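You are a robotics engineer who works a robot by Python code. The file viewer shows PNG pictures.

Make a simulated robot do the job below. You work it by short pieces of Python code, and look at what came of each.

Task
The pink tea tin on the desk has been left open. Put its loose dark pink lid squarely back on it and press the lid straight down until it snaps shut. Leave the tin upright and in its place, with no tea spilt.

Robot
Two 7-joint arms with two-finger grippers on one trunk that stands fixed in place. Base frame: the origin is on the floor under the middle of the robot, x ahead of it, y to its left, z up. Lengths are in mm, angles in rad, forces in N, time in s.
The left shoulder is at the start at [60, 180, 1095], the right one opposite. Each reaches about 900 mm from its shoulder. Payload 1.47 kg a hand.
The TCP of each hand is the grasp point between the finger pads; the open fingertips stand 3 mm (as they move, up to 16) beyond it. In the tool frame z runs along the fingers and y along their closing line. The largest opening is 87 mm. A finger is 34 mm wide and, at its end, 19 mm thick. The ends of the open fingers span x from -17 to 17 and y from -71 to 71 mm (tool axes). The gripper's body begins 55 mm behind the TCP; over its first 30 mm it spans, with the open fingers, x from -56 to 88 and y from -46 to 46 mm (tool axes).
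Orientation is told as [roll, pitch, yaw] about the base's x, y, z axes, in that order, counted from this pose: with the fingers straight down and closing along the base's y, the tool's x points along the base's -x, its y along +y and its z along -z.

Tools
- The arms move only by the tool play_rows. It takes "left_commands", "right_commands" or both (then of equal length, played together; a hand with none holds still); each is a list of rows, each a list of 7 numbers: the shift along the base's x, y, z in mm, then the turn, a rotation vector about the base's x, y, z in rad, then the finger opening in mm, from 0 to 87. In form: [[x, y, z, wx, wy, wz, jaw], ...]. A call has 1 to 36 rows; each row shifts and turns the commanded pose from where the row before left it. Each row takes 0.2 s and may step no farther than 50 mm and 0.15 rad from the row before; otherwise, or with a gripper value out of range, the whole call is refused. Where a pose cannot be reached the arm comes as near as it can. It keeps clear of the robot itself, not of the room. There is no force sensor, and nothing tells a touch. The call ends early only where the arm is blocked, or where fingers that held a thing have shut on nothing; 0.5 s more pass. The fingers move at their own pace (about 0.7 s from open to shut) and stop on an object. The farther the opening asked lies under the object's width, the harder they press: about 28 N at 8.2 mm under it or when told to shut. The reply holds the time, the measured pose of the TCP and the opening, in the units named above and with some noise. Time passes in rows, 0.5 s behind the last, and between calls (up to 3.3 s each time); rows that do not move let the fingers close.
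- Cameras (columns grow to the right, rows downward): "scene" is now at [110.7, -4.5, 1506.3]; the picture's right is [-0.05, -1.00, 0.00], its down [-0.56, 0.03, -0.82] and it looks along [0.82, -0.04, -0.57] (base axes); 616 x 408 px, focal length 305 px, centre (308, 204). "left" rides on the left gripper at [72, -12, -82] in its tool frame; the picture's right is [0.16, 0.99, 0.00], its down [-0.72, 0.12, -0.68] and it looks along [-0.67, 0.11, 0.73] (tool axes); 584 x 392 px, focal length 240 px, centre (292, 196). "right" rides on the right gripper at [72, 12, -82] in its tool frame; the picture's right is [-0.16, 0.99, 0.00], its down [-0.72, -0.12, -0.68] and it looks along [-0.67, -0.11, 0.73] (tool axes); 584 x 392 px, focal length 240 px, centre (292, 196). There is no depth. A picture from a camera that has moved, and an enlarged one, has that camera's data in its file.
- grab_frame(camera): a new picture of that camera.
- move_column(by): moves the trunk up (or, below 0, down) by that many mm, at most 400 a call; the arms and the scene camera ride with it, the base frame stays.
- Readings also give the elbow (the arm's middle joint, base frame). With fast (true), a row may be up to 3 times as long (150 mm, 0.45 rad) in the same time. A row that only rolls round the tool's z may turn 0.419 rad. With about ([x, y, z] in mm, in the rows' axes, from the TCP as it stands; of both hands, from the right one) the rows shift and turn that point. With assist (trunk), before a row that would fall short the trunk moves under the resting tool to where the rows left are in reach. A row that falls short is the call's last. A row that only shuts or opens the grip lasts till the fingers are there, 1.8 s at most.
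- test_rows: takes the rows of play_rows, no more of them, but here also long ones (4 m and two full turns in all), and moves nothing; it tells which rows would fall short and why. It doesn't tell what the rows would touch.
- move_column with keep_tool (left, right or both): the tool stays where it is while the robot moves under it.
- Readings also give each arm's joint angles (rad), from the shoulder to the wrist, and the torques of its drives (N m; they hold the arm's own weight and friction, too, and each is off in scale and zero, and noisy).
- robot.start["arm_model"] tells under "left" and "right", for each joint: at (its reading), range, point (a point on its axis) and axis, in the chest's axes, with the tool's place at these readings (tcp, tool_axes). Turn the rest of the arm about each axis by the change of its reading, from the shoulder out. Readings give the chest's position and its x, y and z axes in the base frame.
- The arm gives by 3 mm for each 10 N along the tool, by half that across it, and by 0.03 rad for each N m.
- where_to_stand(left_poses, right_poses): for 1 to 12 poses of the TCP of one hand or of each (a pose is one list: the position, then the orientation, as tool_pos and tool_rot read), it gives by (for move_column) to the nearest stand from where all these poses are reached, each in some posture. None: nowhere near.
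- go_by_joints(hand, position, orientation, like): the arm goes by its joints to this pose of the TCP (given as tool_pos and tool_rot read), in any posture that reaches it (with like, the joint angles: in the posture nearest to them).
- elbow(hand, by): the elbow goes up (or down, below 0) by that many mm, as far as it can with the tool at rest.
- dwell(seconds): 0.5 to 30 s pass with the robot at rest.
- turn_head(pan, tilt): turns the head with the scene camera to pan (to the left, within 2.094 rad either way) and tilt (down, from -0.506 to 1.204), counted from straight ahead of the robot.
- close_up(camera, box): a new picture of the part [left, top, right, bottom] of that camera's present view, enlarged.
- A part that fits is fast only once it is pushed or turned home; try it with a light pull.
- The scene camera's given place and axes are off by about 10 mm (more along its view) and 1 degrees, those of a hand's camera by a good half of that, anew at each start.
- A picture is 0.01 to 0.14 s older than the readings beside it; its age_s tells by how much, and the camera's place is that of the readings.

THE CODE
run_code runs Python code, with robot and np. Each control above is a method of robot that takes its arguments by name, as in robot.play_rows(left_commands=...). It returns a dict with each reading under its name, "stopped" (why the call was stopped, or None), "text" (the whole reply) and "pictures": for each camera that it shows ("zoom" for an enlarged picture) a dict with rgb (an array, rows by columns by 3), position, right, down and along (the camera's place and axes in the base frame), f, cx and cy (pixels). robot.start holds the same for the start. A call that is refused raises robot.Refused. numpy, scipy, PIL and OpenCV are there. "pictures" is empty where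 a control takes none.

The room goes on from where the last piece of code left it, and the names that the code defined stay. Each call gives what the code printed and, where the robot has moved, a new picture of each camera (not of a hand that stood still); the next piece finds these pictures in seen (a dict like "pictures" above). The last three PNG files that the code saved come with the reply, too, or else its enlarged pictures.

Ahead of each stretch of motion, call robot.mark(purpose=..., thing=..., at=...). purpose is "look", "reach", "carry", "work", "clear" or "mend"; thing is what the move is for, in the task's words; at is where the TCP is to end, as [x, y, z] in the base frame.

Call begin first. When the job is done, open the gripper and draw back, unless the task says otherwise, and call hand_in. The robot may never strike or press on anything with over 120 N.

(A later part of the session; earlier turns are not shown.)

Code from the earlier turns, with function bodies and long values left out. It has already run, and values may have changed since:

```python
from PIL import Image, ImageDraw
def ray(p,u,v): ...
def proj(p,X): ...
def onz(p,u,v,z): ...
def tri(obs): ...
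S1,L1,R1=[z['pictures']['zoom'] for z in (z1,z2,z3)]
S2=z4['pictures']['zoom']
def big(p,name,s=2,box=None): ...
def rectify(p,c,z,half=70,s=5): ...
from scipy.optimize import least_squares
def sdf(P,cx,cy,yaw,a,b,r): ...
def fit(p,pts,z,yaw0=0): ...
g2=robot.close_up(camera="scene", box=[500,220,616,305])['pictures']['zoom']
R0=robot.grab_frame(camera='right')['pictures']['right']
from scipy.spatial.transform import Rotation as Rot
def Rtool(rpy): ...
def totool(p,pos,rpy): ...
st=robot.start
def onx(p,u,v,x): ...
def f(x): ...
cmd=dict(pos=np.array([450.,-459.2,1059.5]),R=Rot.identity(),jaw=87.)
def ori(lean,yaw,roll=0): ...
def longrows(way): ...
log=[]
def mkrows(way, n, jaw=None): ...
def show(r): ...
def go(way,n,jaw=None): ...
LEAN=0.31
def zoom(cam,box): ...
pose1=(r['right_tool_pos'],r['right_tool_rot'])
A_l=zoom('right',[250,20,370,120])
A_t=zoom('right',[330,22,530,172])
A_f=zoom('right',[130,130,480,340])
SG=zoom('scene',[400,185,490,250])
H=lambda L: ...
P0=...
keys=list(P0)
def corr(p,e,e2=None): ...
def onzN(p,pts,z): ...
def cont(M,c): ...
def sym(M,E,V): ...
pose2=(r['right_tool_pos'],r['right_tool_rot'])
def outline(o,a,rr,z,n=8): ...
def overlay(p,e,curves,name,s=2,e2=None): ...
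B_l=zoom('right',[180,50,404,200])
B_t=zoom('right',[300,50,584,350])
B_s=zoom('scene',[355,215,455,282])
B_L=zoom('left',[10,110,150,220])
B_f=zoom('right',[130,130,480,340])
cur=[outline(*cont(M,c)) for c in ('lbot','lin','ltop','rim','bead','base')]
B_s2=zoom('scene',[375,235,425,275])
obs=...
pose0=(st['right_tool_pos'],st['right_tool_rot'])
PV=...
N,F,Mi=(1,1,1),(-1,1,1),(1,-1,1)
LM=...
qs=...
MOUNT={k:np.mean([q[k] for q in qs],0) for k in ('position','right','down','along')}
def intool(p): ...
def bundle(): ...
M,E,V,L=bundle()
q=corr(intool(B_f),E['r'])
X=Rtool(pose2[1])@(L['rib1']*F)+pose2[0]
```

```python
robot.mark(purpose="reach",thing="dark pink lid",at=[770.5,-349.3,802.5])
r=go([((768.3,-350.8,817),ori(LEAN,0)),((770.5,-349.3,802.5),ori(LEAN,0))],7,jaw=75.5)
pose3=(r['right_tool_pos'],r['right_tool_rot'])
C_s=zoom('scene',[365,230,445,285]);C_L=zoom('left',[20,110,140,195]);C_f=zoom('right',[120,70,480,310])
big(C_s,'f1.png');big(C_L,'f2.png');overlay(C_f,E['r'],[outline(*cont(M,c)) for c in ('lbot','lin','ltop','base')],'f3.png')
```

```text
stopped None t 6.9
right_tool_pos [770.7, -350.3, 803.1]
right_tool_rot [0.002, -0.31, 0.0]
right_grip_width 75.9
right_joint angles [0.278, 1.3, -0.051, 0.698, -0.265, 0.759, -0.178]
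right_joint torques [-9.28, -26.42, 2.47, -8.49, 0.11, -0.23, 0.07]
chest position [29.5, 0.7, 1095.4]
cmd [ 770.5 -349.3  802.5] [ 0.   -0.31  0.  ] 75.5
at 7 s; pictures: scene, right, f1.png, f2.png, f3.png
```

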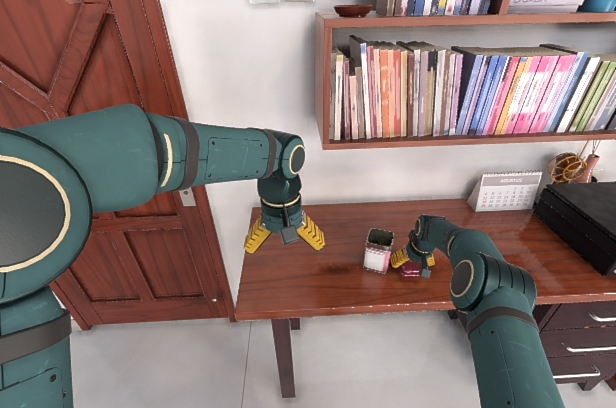

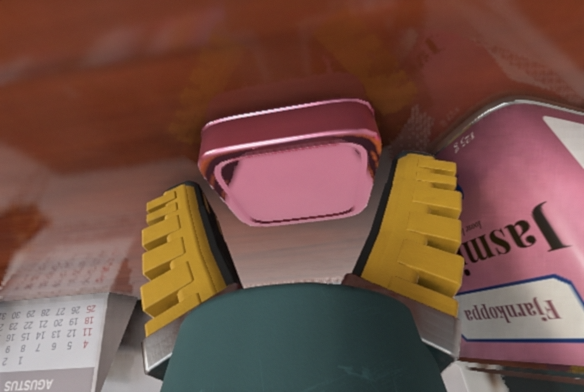

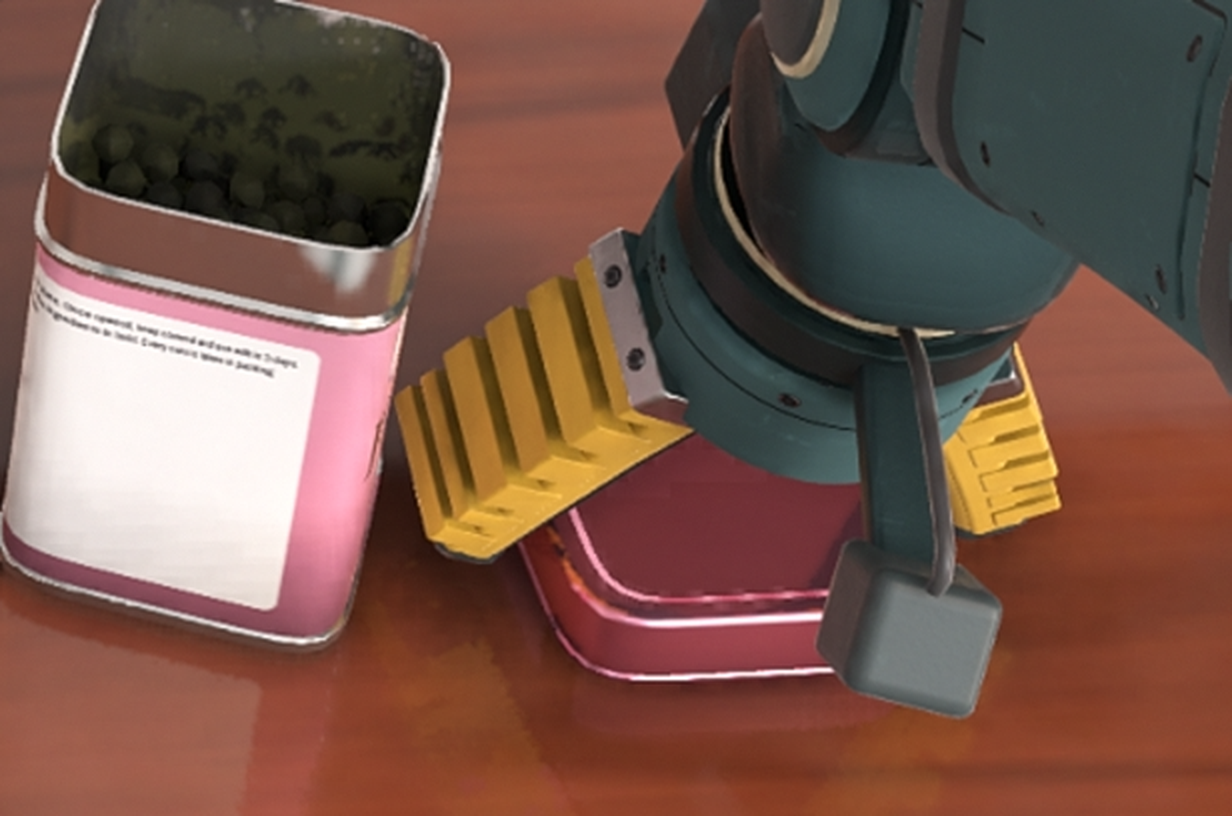

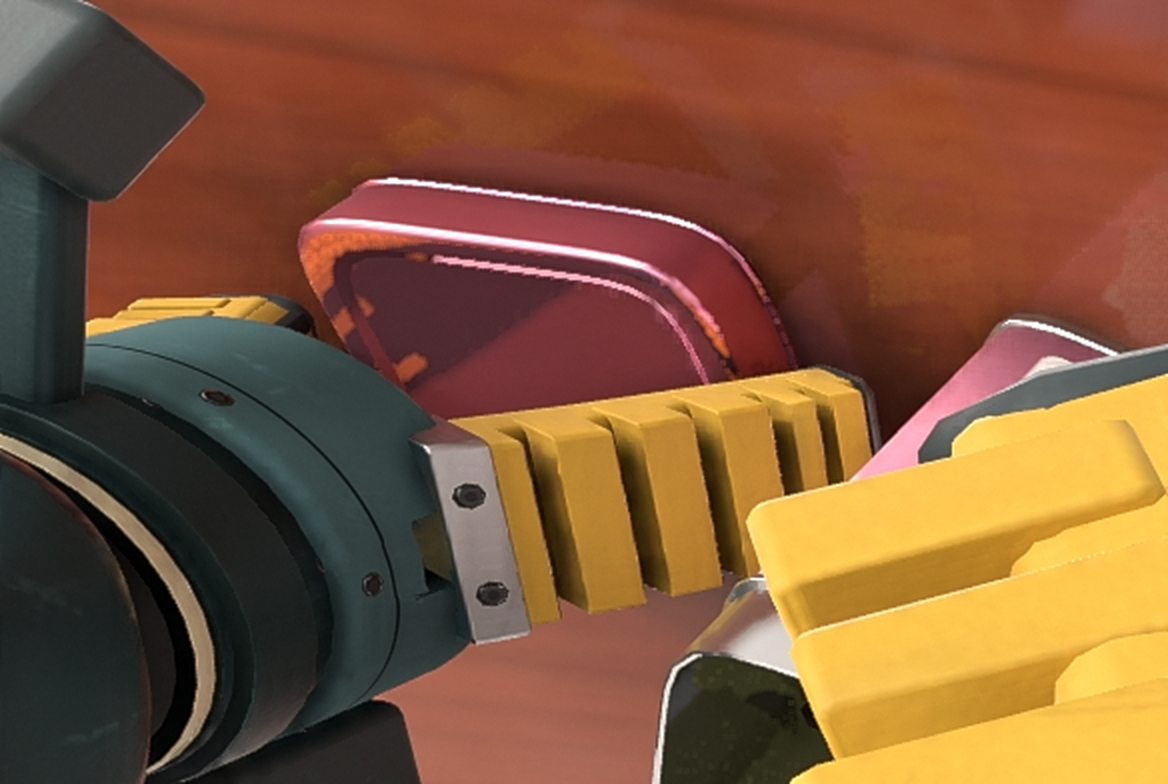

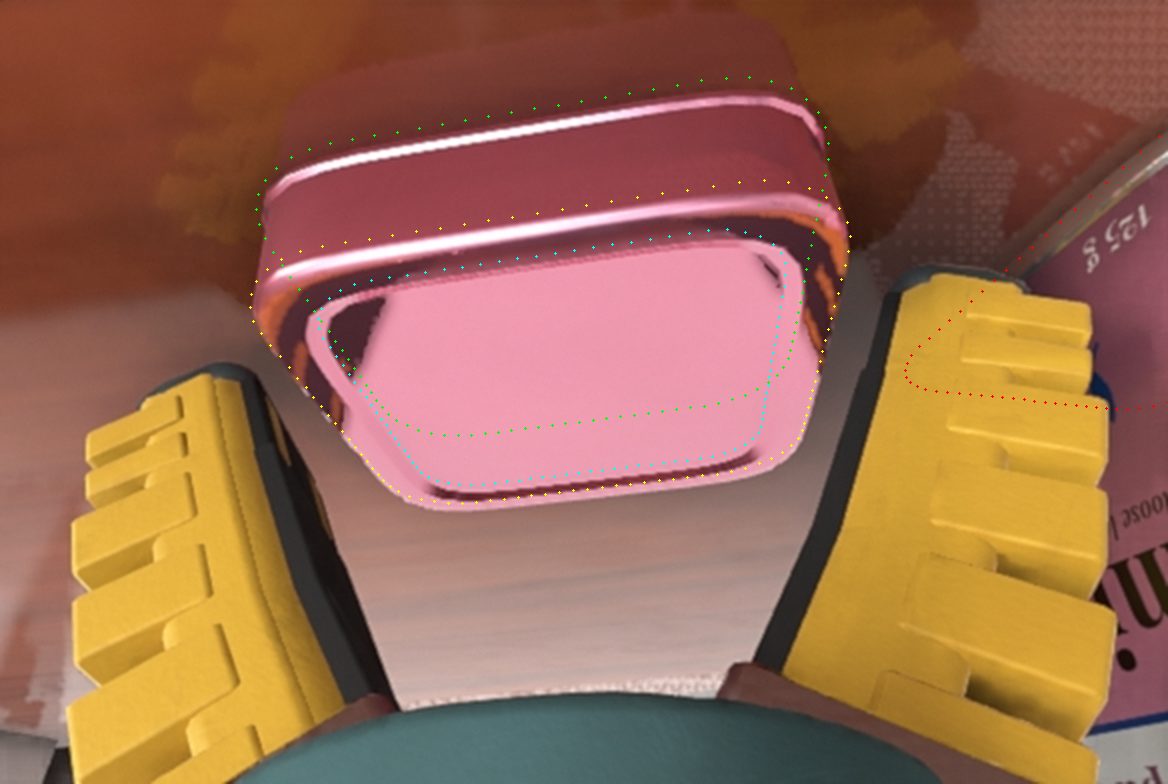

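```python
print(totool(C_f,*pose3)['position'],totool(C_f,*pose3)['along'])
obs+=[('r','r3',C_f,'lbot',H([(267,197),(288,180),(330,165),(420,147),(530,129),(640,111),(730,100),(780,102),(812,121)])),
      ('r','r3',C_f,'ltop',H([(290,375),(340,435),(385,487),(415,505),(460,510),(560,502),(660,490),(735,479),(780,462),(803,438)])),
      ('r','r3',C_f,'lin',H([(326,335),(333,315),(360,302),(350,375),(440,491),(480,492),(560,484),(660,472),(720,462),(750,451),(782,285),(772,260)]))]
PV.update(Cs=('s','s0',C_s,pose3,'r3'),CL=('l','l0',C_L,pose3,'r3'),Cf=('r',None,C_f,pose3,None))
LM['scr'][1].extend([('Cs',F,613,276),('Cs',N,636,359),('CL',N,468,495),('CL',F,492,594)])
LM['b1'][1].extend([('Cs',N,662,264),('CL',N,372,585)]);LM['b2'][1].extend([('Cs',N,789,400),('CL',N,216,397)])
LM['rib1c']=([16,65,-8],[('Cs',N,429,540),('Cs',F,394,398),('Cs',Mi,1060,508),('Cf',N,1091,306),('Cf',Mi,86,435)])
LM['ytip']=([16,50,2],[('Cs',N,484,556),('CL',N,815,369),('Cf',N,933,276),('Cf',Mi,211,375),('Cs',Mi,985,532),('CL',Mi,262,297)])
# new fit: one true tool pose for each stop, cameras tied to it; fixed cameras keep one pose
def withpose(p,ref): q=dict(p);q.update({k:ref[k] for k in ('position','right','down','along')});return q
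NOM=dict(position=np.array([72.,12,-82]),right=np.array([-0.158,0.987,0]),down=np.array([-0.724,-0.116,-0.68]),along=np.array([-0.671,-0.107,0.734]))
POSE={'r0':pose0,'r1':pose1,'r2':pose2,'r3':pose3}
def toolpose(v,V): 
    return np.array(POSE[v][0])+V[v][:3], Rot.from_rotvec(V[v][3:]).as_matrix()@Rtool(POSE[v][1])
def camof(cam,v,p,E,V):
    if cam=='s': return corr(withpose(p,S2),E['s'])
    if cam=='l': return corr(withpose(p,L1),E['l'])
    q=corr(withpose(p,NOM),E['r'])
    if v is None: return q
    t,R=toolpose(v,V);q['position']=t+R@q['position']
    for k in ('right','down','along'): q[k]=R@q[k]
    return q
def bundle():
    views=list(POSE)
    def unpack(x):
        M=dict(zip(keys,x));k=len(keys)
        E={c:x[k+6*i:k+6*i+6] for i,c in enumerate('slr')};k+=18
        V={v:x[k+6*i:k+6*i+6] for i,v in enumerate(views)};k+=6*len(views)
        L={v:x[k+3*i:k+3*i+3] for i,v in enumerate(LM)}
        return M,E,V,L
    def f(x,parts=False):
        M,E,V,L=unpack(x);res=[]
        for cam,v,p,c,pts in obs:
            q=camof(cam,v,p,E,V);o,a,rr,z=cont(M,c)
            X=onzN(q,pts,z);d=X-q['position'];sn=abs(d[:,2])/np.linalg.norm(d,axis=1)
            res.append(sdf(X,*o,a,a,rr)*np.minimum(1,sn*1.5)/(0.3 if cam=='r' and v!='r0' else 0.5))
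        C={pv:camof(a[0],None,a[2],E,V) for pv,a in PV.items()}
        for n,(x0,ob) in LM.items():
            rr=[]
            for pv,sg,u,v in ob:
                cam,vw,p,po,hv=PV[pv];X=L[n]*np.array(sg);q=C[pv]
                if cam!='r':
                    t,R=toolpose(hv,V);X=R@X+t
                rr.append((proj(q,X)-np.array([u,v])/2)*((X-q['position'])@q['along'])/q['f']/0.5)
            res.append(np.concatenate(rr))
        if parts: return res
        for c in 'slr': res.append(E[c]/(np.array([6,6,12,.012,.012,.012])*(1 if c=='s' else .6)))
        for v in views: res.append(V[v]/np.array([.4,.4,.4,.0015,.0015,.0015]))
        res.append([(M['h_lbot']-.9)/.2,(M['h_base']-1.5)/.5])
        return np.concatenate(res)
    r=least_squares(f,np.r_[[P0[k] for k in keys],np.zeros(18+6*len(views)),np.concatenate([v[0] for v in LM.values()])],x_scale='jac')
    M,E,V,L=unpack(r.x);sd=np.sqrt(np.diag(np.linalg.inv(r.jac.T@r.jac)))
    print({k:(round(float(M[k]),3),round(float(s),3)) for k,s in zip(keys,sd)});print(E);print(V);print(L)
    print([(o,round(float(np.sqrt(np.mean(e**2))),2)) for o,e in zip([(o[1],o[3]) for o in obs]+list(LM),f(r.x,True))])
    return M,E,V,L
M,E,V,L=bundle();print(camof('r',None,C_f,E,V)['position'])
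t,R=toolpose('r3',V);print(t, R@L['ytip']+t)
```

```text
[ 71.076  13.164 -81.964] [-0.673 -0.108  0.732]
{'zd': (785.572, 2.259), 'lx': (768.976, 0.771), 'ly': (-349.034, 0.289), 'lyaw': (-0.001, 0.003), 'tx': (787.515, 0.824), 'ty': (-244.548, 0.371), 'tyaw': (-0.41, 0.004), 'a_lbot': (38.698, 0.172), 'h_lbot': (0.901, 0.19), 'a_lin': (30.3, 0.082), 'h_lin': (16.036, 0.288), 'a_ltop': (37.469, 0.133), 'h_ltop': (16.309, 0.311), 'a_rim': (35.76, 0.109), 'h_rim': (112.092, 0.37), 'a_bead': (36.872, 0.205), 'h_bead': (93.156, 0.359), 'a_base': (36.352, 0.184), 'h_base': (1.491, 0.324), 's': (23.205, 0.179), 'r_lin': (10.226, 0.263)}
{'s': array([-3.818,  2.147, -5.114, -0.009, -0.004,  0.018]), 'l': array([ -0.135,   1.529, -10.176,   0.014,   0.006,   0.002]), 'r': array([ -3.008,  -1.882, -11.011,   0.007,   0.005,   0.008])}
{'r0': array([ 0.141, -0.115, -0.014,  0.   ,  0.002,  0.   ]), 'r1': array([-0.428,  0.141, -0.4  , -0.   , -0.001, -0.   ]), 'r2': array([ 0.186, -0.752,  0.087,  0.001, -0.001, -0.   ]), 'r3': array([ 0.118,  0.711,  0.295,  0.   ,  0.   , -0.   ])}
{'scr': array([  9.361,  37.508, -72.011]), 'b1': array([ -1.414,  34.464, -90.742]), 'b2': array([ 29.345,  17.639, -90.721]), 'rib1': array([ 16.286,  68.878, -11.627]), 'rib3': array([ 16.699,  61.515, -28.141]), 'rib5': array([ 16.694,  48.942, -52.203]), 'brk': array([ 18.058,  39.313, -68.32 ]), 'rib1c': array([16.383, 66.735, -9.613]), 'ytip': array([16.22 , 52.471,  0.884])}
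[(('s0', 'rim'), 1.0), (('s0', 'base'), 1.03), (('s0', 'lbot'), 0.75), (('s0', 'lin'), 1.25), (('s0', 'ltop'), 0.89), (('s0', 'bead'), 0.68), (('r0', 'lbot'), 0.82), (('r0', 'lin'), 0.72), (('r0', 'ltop'), 0.54), (('l0', 'lbot'), 0.6), (('l0', 'ltop'), 1.19), (('l0', 'lin'), 1.5), (('l0', 'rim'), 0.65), (('l0', 'base'), 0.68), (('r1', 'lbot'), 0.78), (('r1', 'lin'), 0.68), (('r1', 'ltop'), 0.96), (('r1', 'rim'), 0.98), (('r1', 'bead'), 0.76), (('r1', 'base'), 0.99), (('r2', 'lbot'), 0.65), (('r2', 'lin'), 0.91), (('r2', 'ltop'), 0.84), (('r2', 'base'), 1.61), (('r2', 'bead'), 0.31), (('r3', 'lbot'), 0.86), (('r3', 'ltop'), 0.69), (('r3', 'lin'), 0.94), ('scr', 0.44), ('b1', 0.55), ('b2', 0.71), ('rib1', 0.3), ('rib3', 0.33), ('rib5', 0.83), ('brk', 0.94), ('rib1c', 0.32), ('ytip', 1.2)]
[ 81.228  10.429 -88.797]
[ 770.818 -349.589  803.395] [ 755.627 -297.108  797.733]
at 7 s; pictures: none, as the robot has not moved
```

```python
robot.mark(purpose="reach",thing="dark pink lid",at=[771,-349,799])
rows=mkrows([((771,-349,798.7),ori(LEAN,0))],3)+[[0,0,0,0,0,0,61]]
r=robot.play_rows(right_commands=rows);cmd.update(pos=np.array([771,-349,798.7]),jaw=61);show(r)
pose4=(r['right_tool_pos'],r['right_tool_rot'])
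D_s=zoom('scene',[365,230,445,285]);D_L=zoom('left',[20,110,140,195]);D_f=zoom('right',[120,70,480,310])
big(D_s,'h1.png');big(D_L,'h2.png');big(D_f,'h3.png')
```

```text
stopped None t 8.2
right_tool_pos [770.7, -350.4, 799.7]
right_tool_rot [0.002, -0.31, 0.0]
right_grip_width 71.0
right_joint angles [0.279, 1.307, -0.051, 0.691, -0.265, 0.756, -0.18]
right_joint torques [-9.26, -26.32, 1.38, -7.44, -0.07, -0.35, 0.1]
chest position [29.2, 0.8, 1095.5]
cmd [ 771.  -349.   798.7] [ 0.   -0.31  0.  ] 61
at 8 s; pictures: scene, right, h1.png, h2.png, h3.png
```

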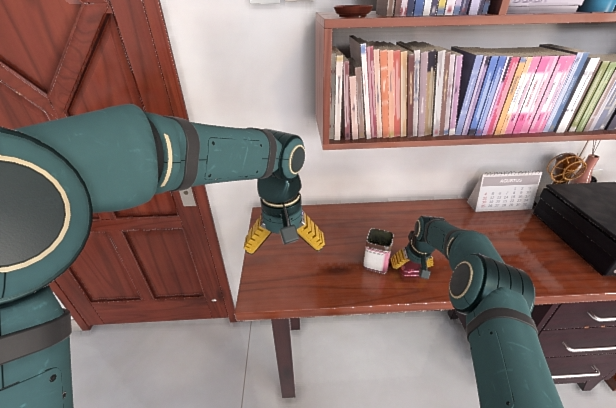

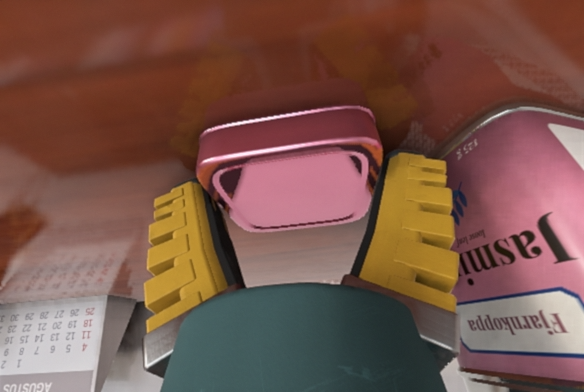

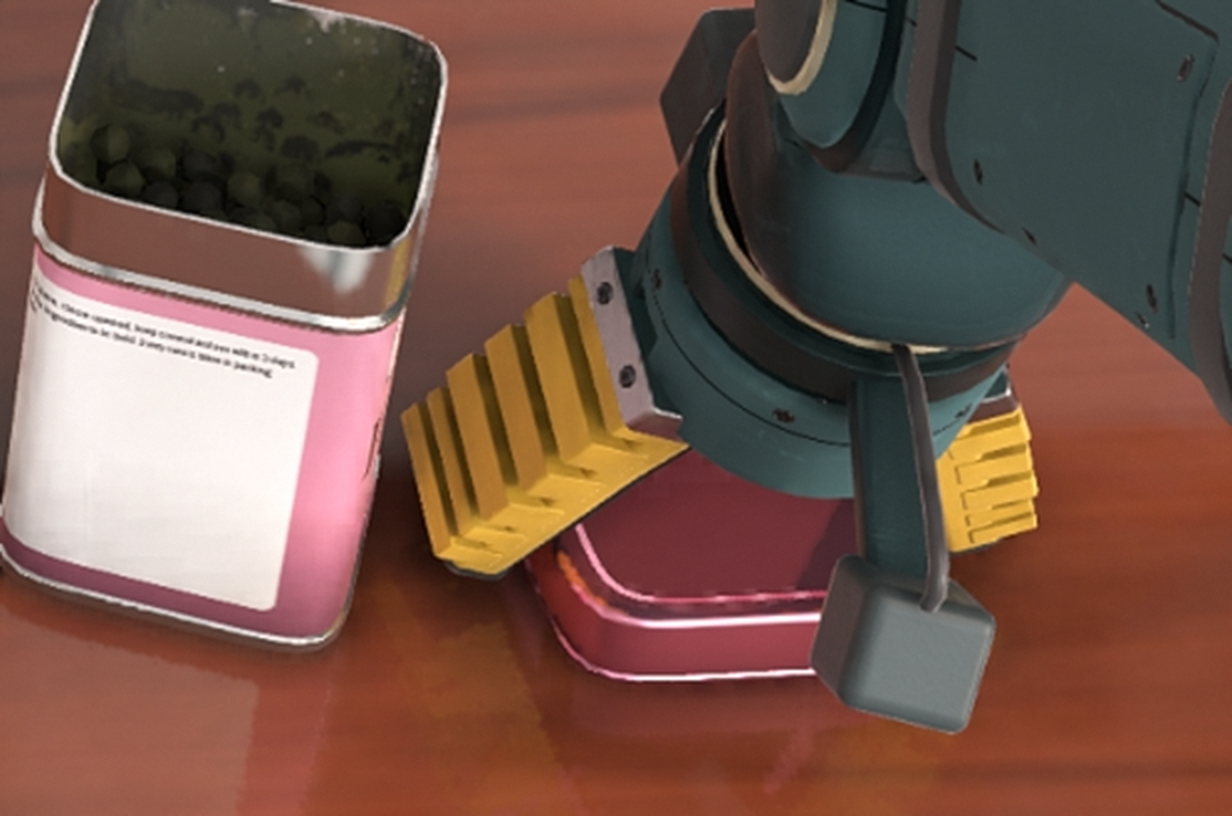

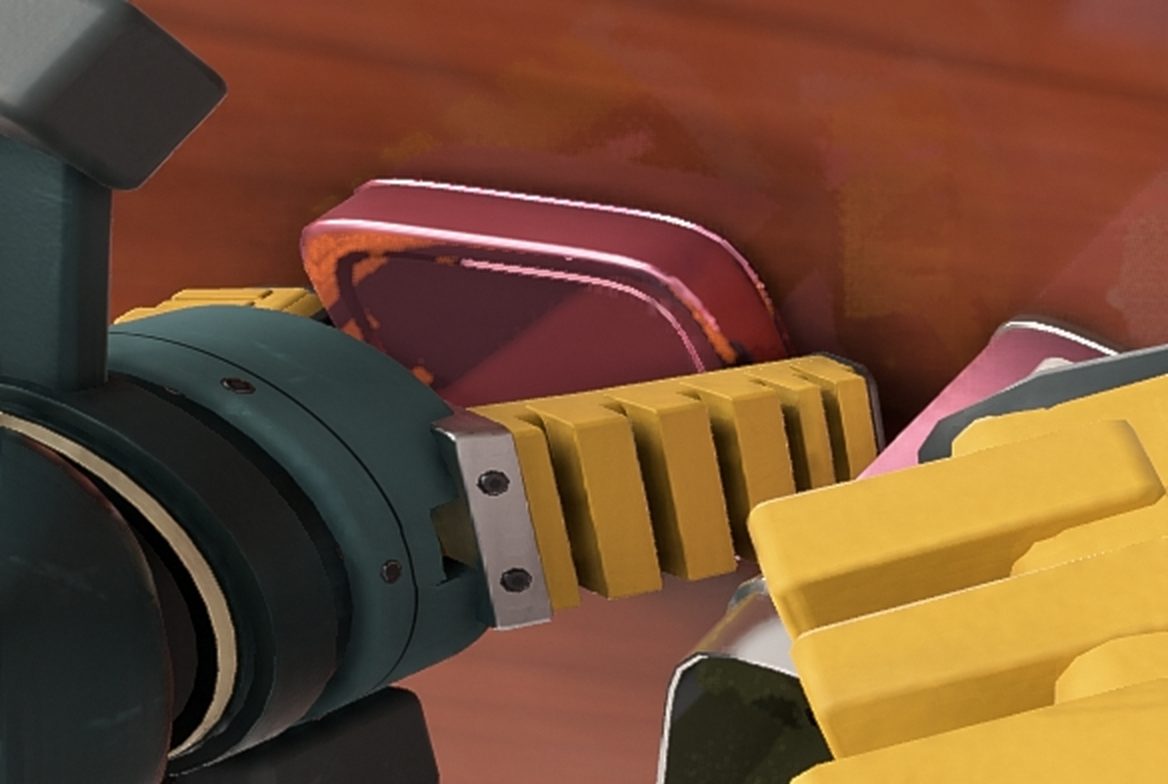

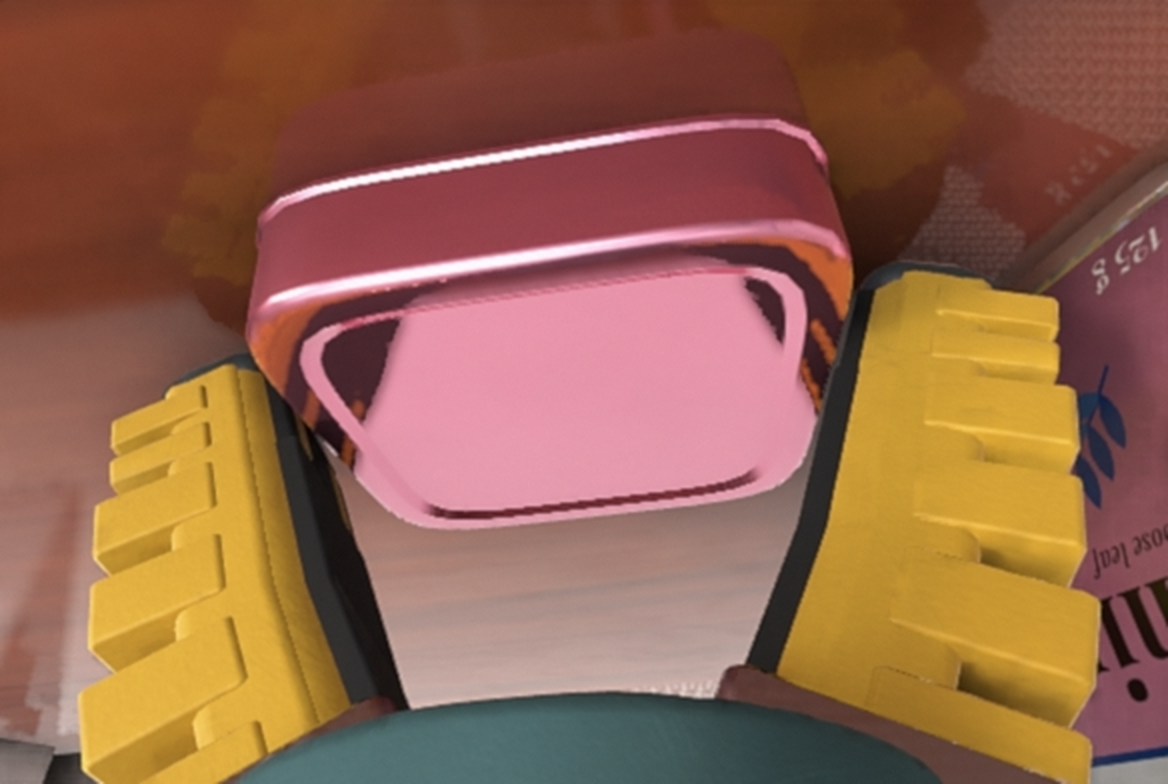

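```python
robot.mark(purpose="carry",thing="dark pink lid",at=[789,-245,912])
r=go([((768,-350,830),ori(LEAN,0))],5)
pose5=(r['right_tool_pos'],r['right_tool_rot'])
E_s=zoom('scene',[365,225,445,280]);E_f=zoom('right',[120,70,480,310])
big(E_s,'i1.png');big(E_f,'i3.png')
```

```text
stopped None t 9.6
right_tool_pos [766.8, -350.2, 831.7]
right_tool_rot [0.002, -0.309, -0.002]
right_grip_width 62.3
right_joint angles [0.264, 1.223, -0.056, 0.78, -0.265, 0.757, -0.168]
right_joint torques [-9.47, -27.06, 2.11, -8.04, 0.05, -0.29, 0.0]
chest position [29.5, 0.7, 1095.4]
cmd [ 768. -350.  830.] [ 0.   -0.31  0.  ] 61
at 10 s; pictures: scene, right, i1.png, i3.png
```

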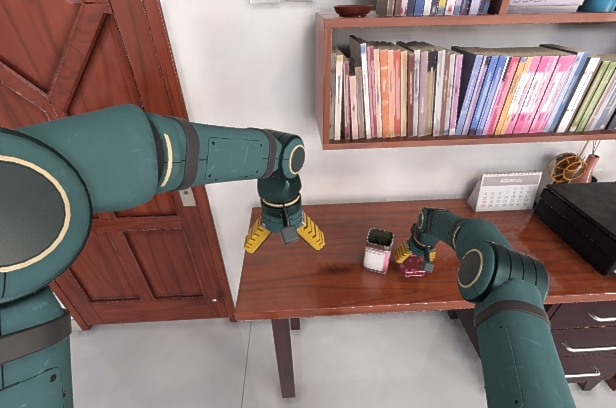

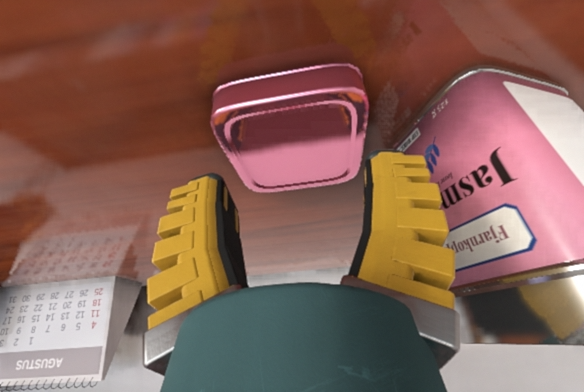

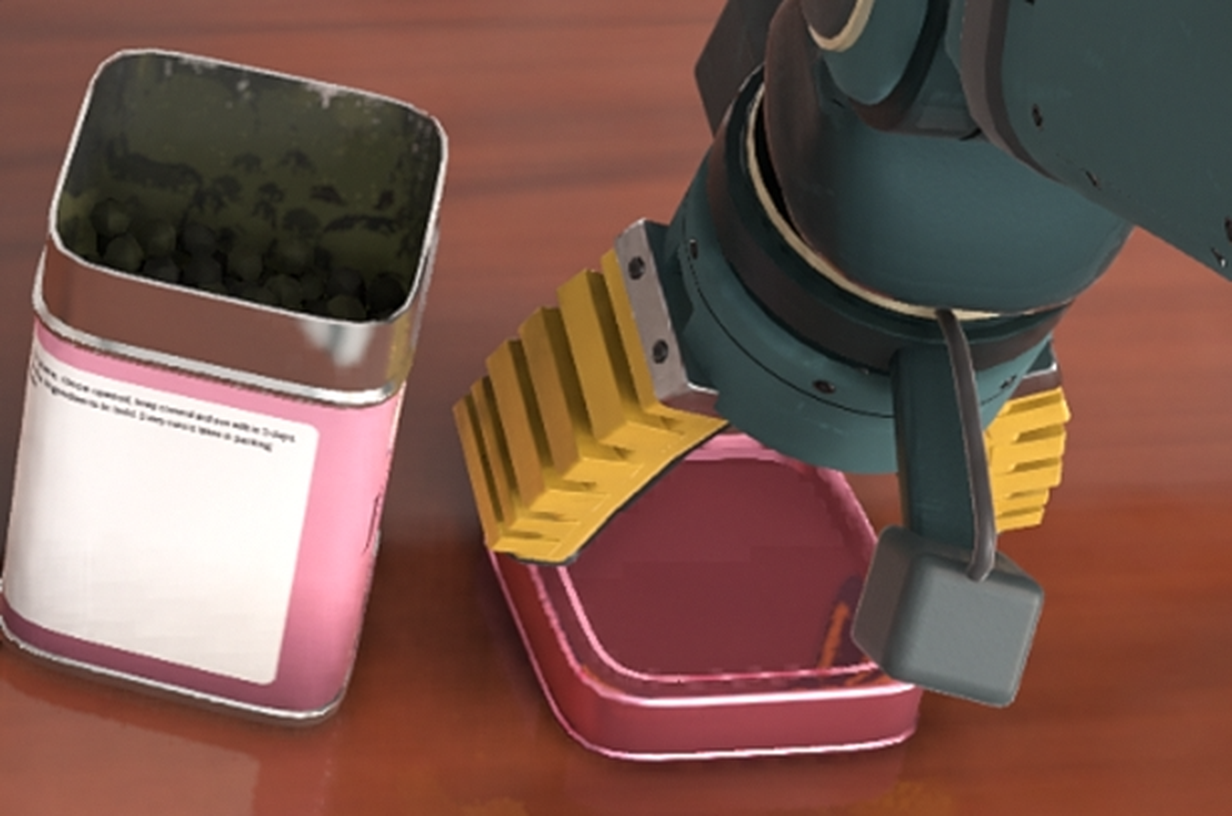

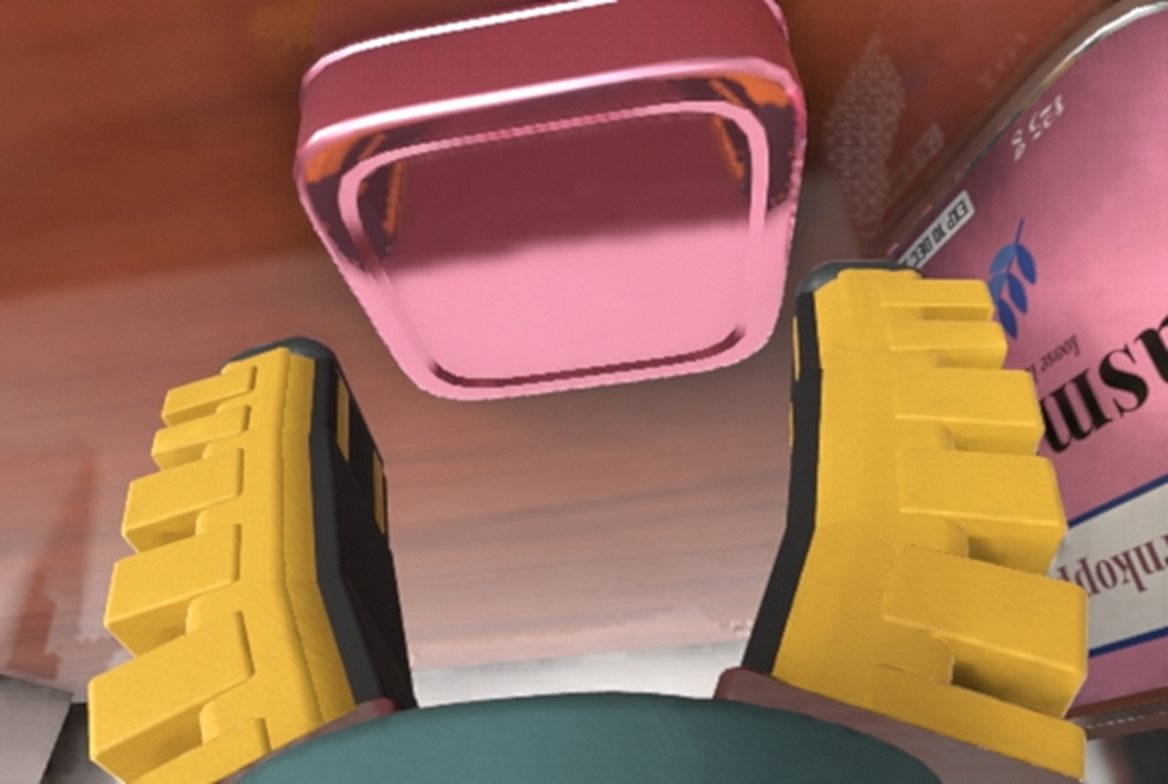

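```python
g=robot.grab_frame(camera='right');print(g.keys());print(g['text'])
E_f2=zoom('right',[120,70,480,310]);big(E_f2,'j1.png')
q=camof('r',None,D_f,E,V)
def padline(a,b,x=16.5):
    A=onx(q,a[0]/2,a[1]/2,x);B=onx(q,b[0]/2,b[1]/2,x);print(A,B,np.degrees(np.arctan2(abs(B[1])-abs(A[1]),B[2]-A[2])))
print('75.9');padline((886,375),(901,295));padline((845,510),(886,375));padline((255,450),(241,383))
print('71');padline((859,372),(872,292));padline((828,515),(859,372));padline((275,440),(265,375))
print('62');padline((819,372),(814,293));padline((815,525),(819,372));padline((309,430),(316,362))
for n,(u,v) in dict(t76=(930,266),t71=(905,261),t62=(845,260)).items(): print(n,onx(q,u/2,v/2,16))
print(np.abs(E_f2['rgb'].astype(float)-E_f['rgb']).mean())
for l in log: print(l['t'])
```

```text
dict_keys(['stopped', 'text', 'taken', 'pictures'])
taken
75.9
[ 16.5    39.924 -17.978] [16.5   46.557 -2.815] 23.625720985398292
[ 16.5    29.865 -37.354] [ 16.5    39.924 -17.978] 27.436080203706247
[ 16.5   -39.266 -17.111] [ 16.5   -45.71   -2.406] 23.66287231813215
71
[ 16.5    37.13  -16.849] [16.5   43.287 -1.29 ] 21.591895262517607
[ 16.5    28.074 -37.752] [ 16.5    37.13  -16.849] 23.42263958944167
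[ 16.5   -36.93  -15.666] [ 16.5   -42.375  -1.277] 20.72819316272296
62
[ 16.5    32.66  -15.935] [16.5   36.064  0.278] 11.857316439404645
[ 16.5    26.517 -38.829] [ 16.5    32.66  -15.935] 15.020390899492654
[ 16.5   -32.536 -14.555] [ 16.5   -34.965   0.176] 9.362713797013614
t76 [16.    52.537  3.509]
t71 [16.    49.865  5.53 ]
t62 [16.    42.309  7.855]
3.7079270920697045
2.8
5.3
6.9
9.6
at 10 s; pictures: j1.png
```

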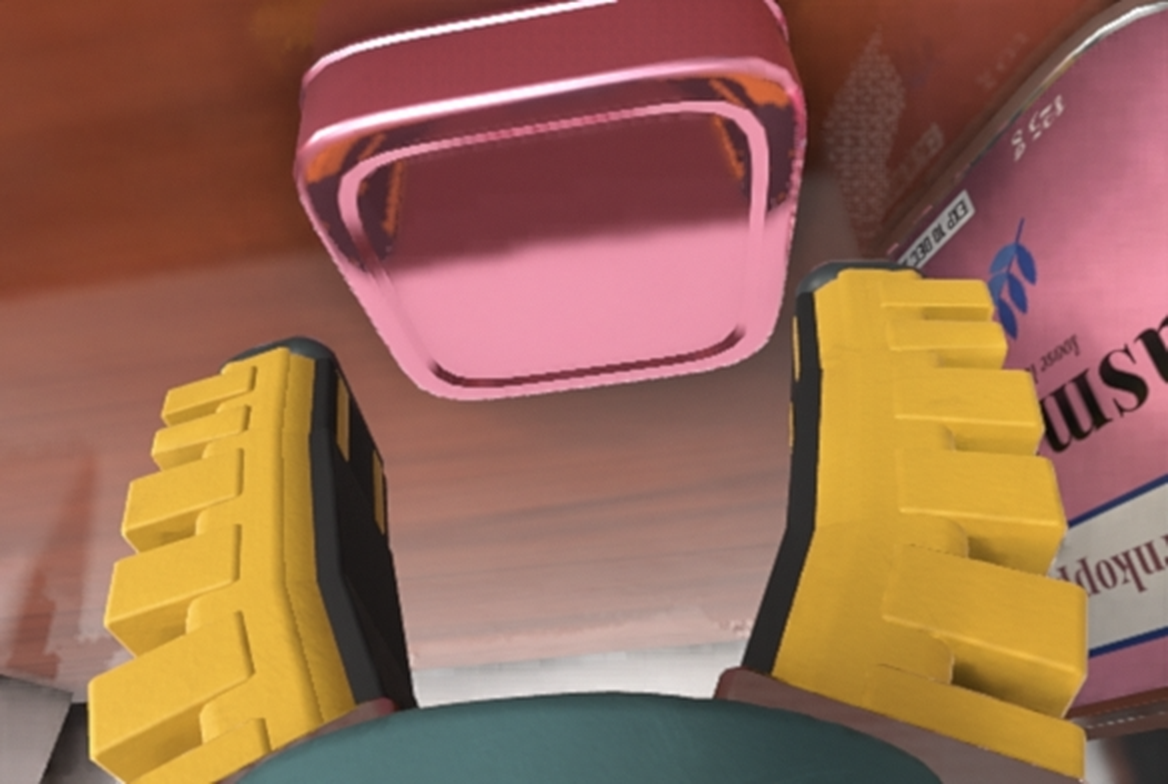

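```python
def handcam(p,pose):
    q=camof('r',None,p,E,V);t=np.array(pose[0]);R=Rtool(pose[1]);q['position']=t+R@q['position']
    for k in ('right','down','along'): q[k]=R@q[k]
    return q
def fitflat(items,x0):
    def f(x):
        res=[]
        for q,c,pts in items:
            o,a,rr,z=cont(M,c);res.append(sdf(onzN(q,pts,z),*x,a,a,rr))
        return np.concatenate(res)
    r=least_squares(f,x0);return r.x,np.std(r.fun)
q=handcam(E_f,pose5)
print(fitflat([(q,'lbot',H([(306,78),(330,57),(400,38),(500,18),(590,2)])),(q,'ltop',H([(305,205),(360,302),(408,378),(435,396),(480,400),(580,389),(690,374),(740,361),(772,338)])),(q,'lin',H([(358,200),(372,172),(420,155),(550,131),(680,112),(730,116),(751,150),(750,220)]))],[769,-349,0]))
q=camof('s',None,E_s,E,V)
print(fitflat([(q,'lbot',H([(500,585),(550,700),(580,740),(630,757),(720,755),(830,750),(885,744),(912,728)]))],[769,-349,0]))
print(fitflat([(q,'rim',H([(150,50),(250,66),(380,96),(430,116),(445,150),(430,230),(405,305),(370,322),(250,301),(120,270),(65,248),(53,215),(75,130),(100,68)]))],[787,-244,-.4]))
```

```text
(array([ 769.079, -348.744,   -0.007]), np.float64(0.38114690532849865))
(array([ 767.696, -348.156,    0.006]), np.float64(0.2508704458517565))
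(array([ 788.23 , -243.577,   -0.412]), np.float64(0.3845545649064133))
at 10 s; pictures: none, as the robot has not moved
```

```python
robot.mark(purpose="mend",thing="dark pink lid",at=[771.5,-349.3,797])
rows=[[0,0,0,0,0,0,75.]]+mkrows([((772,-349.2,796),ori(LEAN,0))],7,jaw=75)+[[0,0,0,0,0,0,67.]]
r=robot.play_rows(right_commands=rows);cmd.update(pos=np.array([772,-349.2,796]),jaw=67);show(r)
F_f=zoom('right',[120,70,480,310]);big(F_f,'k1.png')
r=robot.dwell(seconds=1.0);show(r)
pose6=(r['right_tool_pos'],r['right_tool_rot'])
G_f=zoom('right',[120,70,480,310]);big(G_f,'k2.png')
G_s=zoom('scene',[365,230,445,285]);big(G_s,'k3.png')
```

```text
stopped None t 12.8
right_tool_pos [771.4, -349.8, 796.6]
right_tool_rot [0.003, -0.309, -0.002]
right_grip_width 75.0
right_joint angles [0.281, 1.319, -0.051, 0.675, -0.262, 0.763, -0.183]
right_joint torques [-8.66, -25.91, 1.49, -7.12, -0.01, -0.21, 0.1]
chest position [29.4, 0.8, 1095.5]
cmd [ 772.  -349.2  796. ] [ 0.   -0.31  0.  ] 67
stopped None t 13.8
right_tool_pos [771.4, -349.8, 796.6]
right_tool_rot [0.003, -0.309, -0.002]
right_grip_width 75.0
right_joint angles [0.281, 1.321, -0.051, 0.675, -0.262, 0.763, -0.183]
right_joint torques [-8.8, -24.75, 1.77, -7.01, 0.03, 0.05, -0.03]
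chest position [29.4, 0.8, 1095.5]
cmd [ 772.  -349.2  796. ] [ 0.   -0.31  0.  ] 67
at 14 s; pictures: scene, right, k1.png, k2.png, k3.png
```

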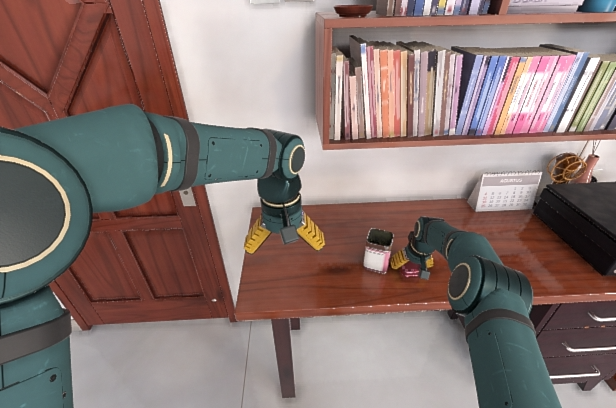

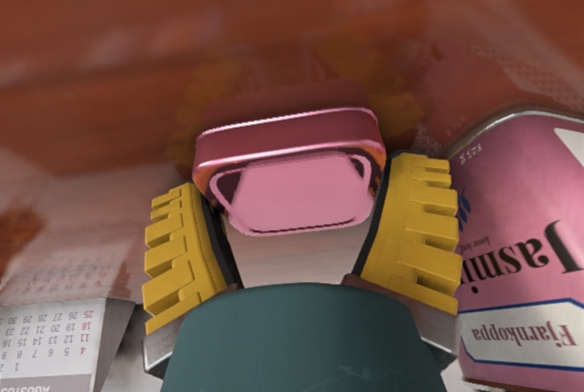

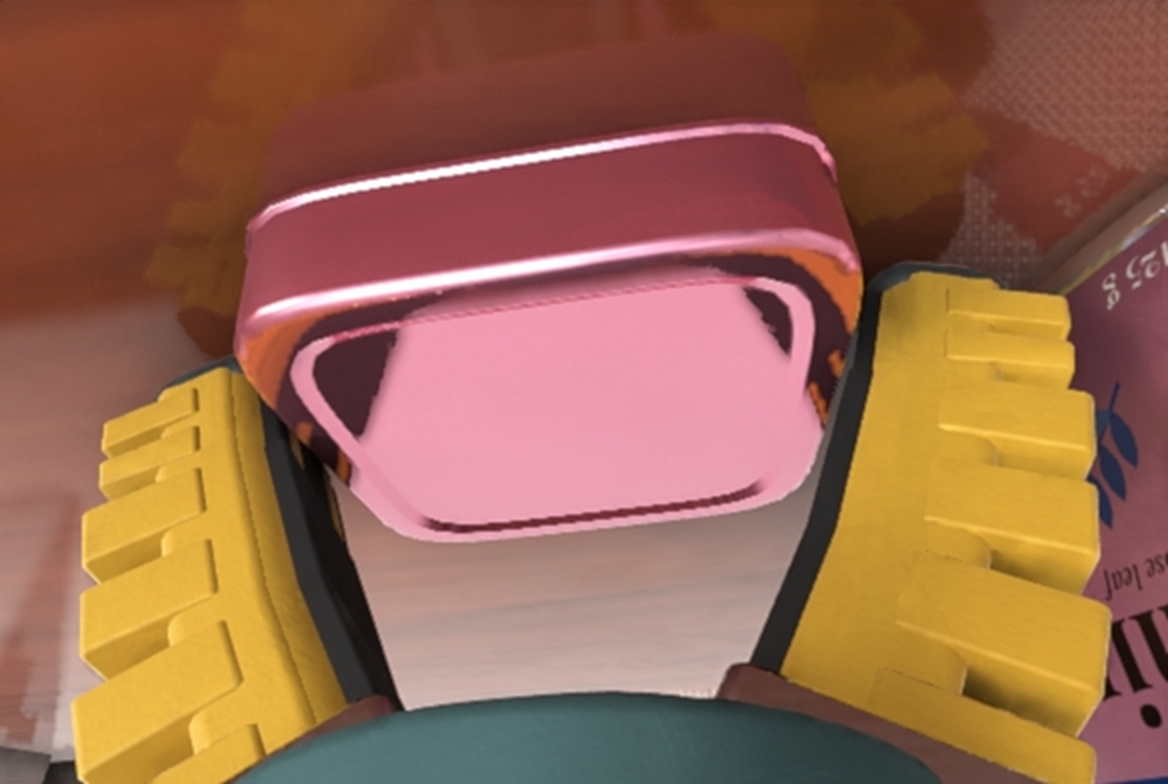

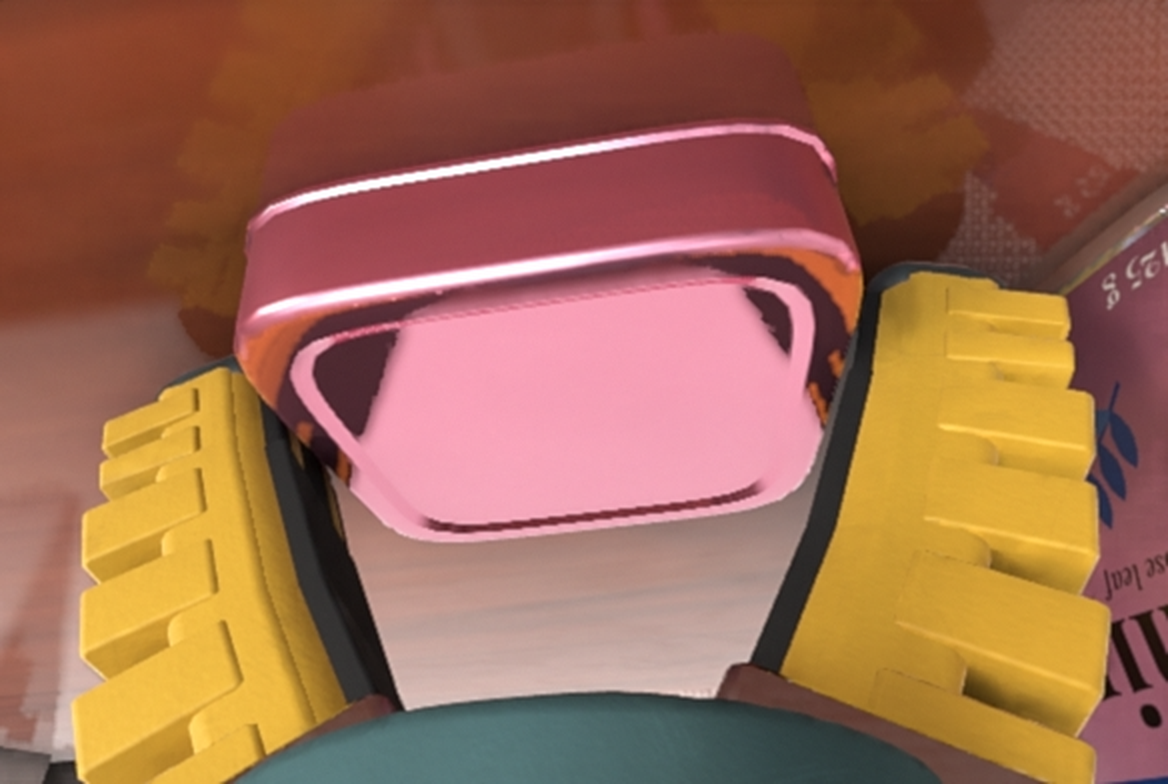

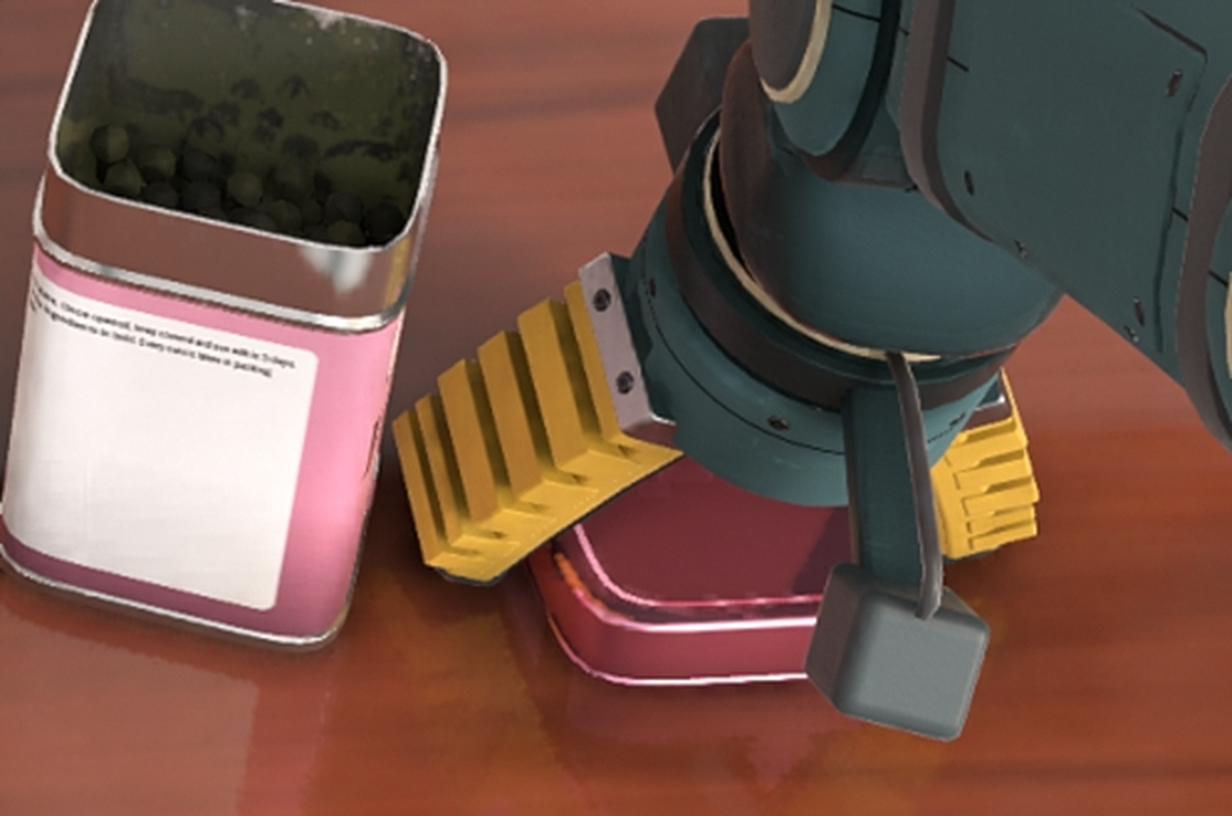

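```python
robot.mark(purpose="mend",thing="dark pink lid",at=[771.5,-349.3,797])
r=robot.play_rows(right_commands=[[0,0,0,0,0,0,0.]]);cmd.update(jaw=0);show(r)
pose7=(r['right_tool_pos'],r['right_tool_rot'])
H_f=zoom('right',[120,70,480,310]);big(H_f,'l2.png')
H_s=zoom('scene',[365,230,445,285]);big(H_s,'l3.png')
```

```text
stopped None t 14.5
right_tool_pos [771.4, -349.8, 796.6]
right_tool_rot [0.003, -0.309, -0.002]
right_grip_width 75.0
right_joint angles [0.281, 1.321, -0.051, 0.674, -0.262, 0.763, -0.183]
right_joint torques [-8.58, -25.3, 1.92, -7.25, -0.06, -0.02, 0.07]
chest position [29.4, 0.8, 1095.5]
cmd [ 772.  -349.2  796. ] [ 0.   -0.31  0.  ] 0
at 15 s; pictures: scene, l2.png, l3.png
```

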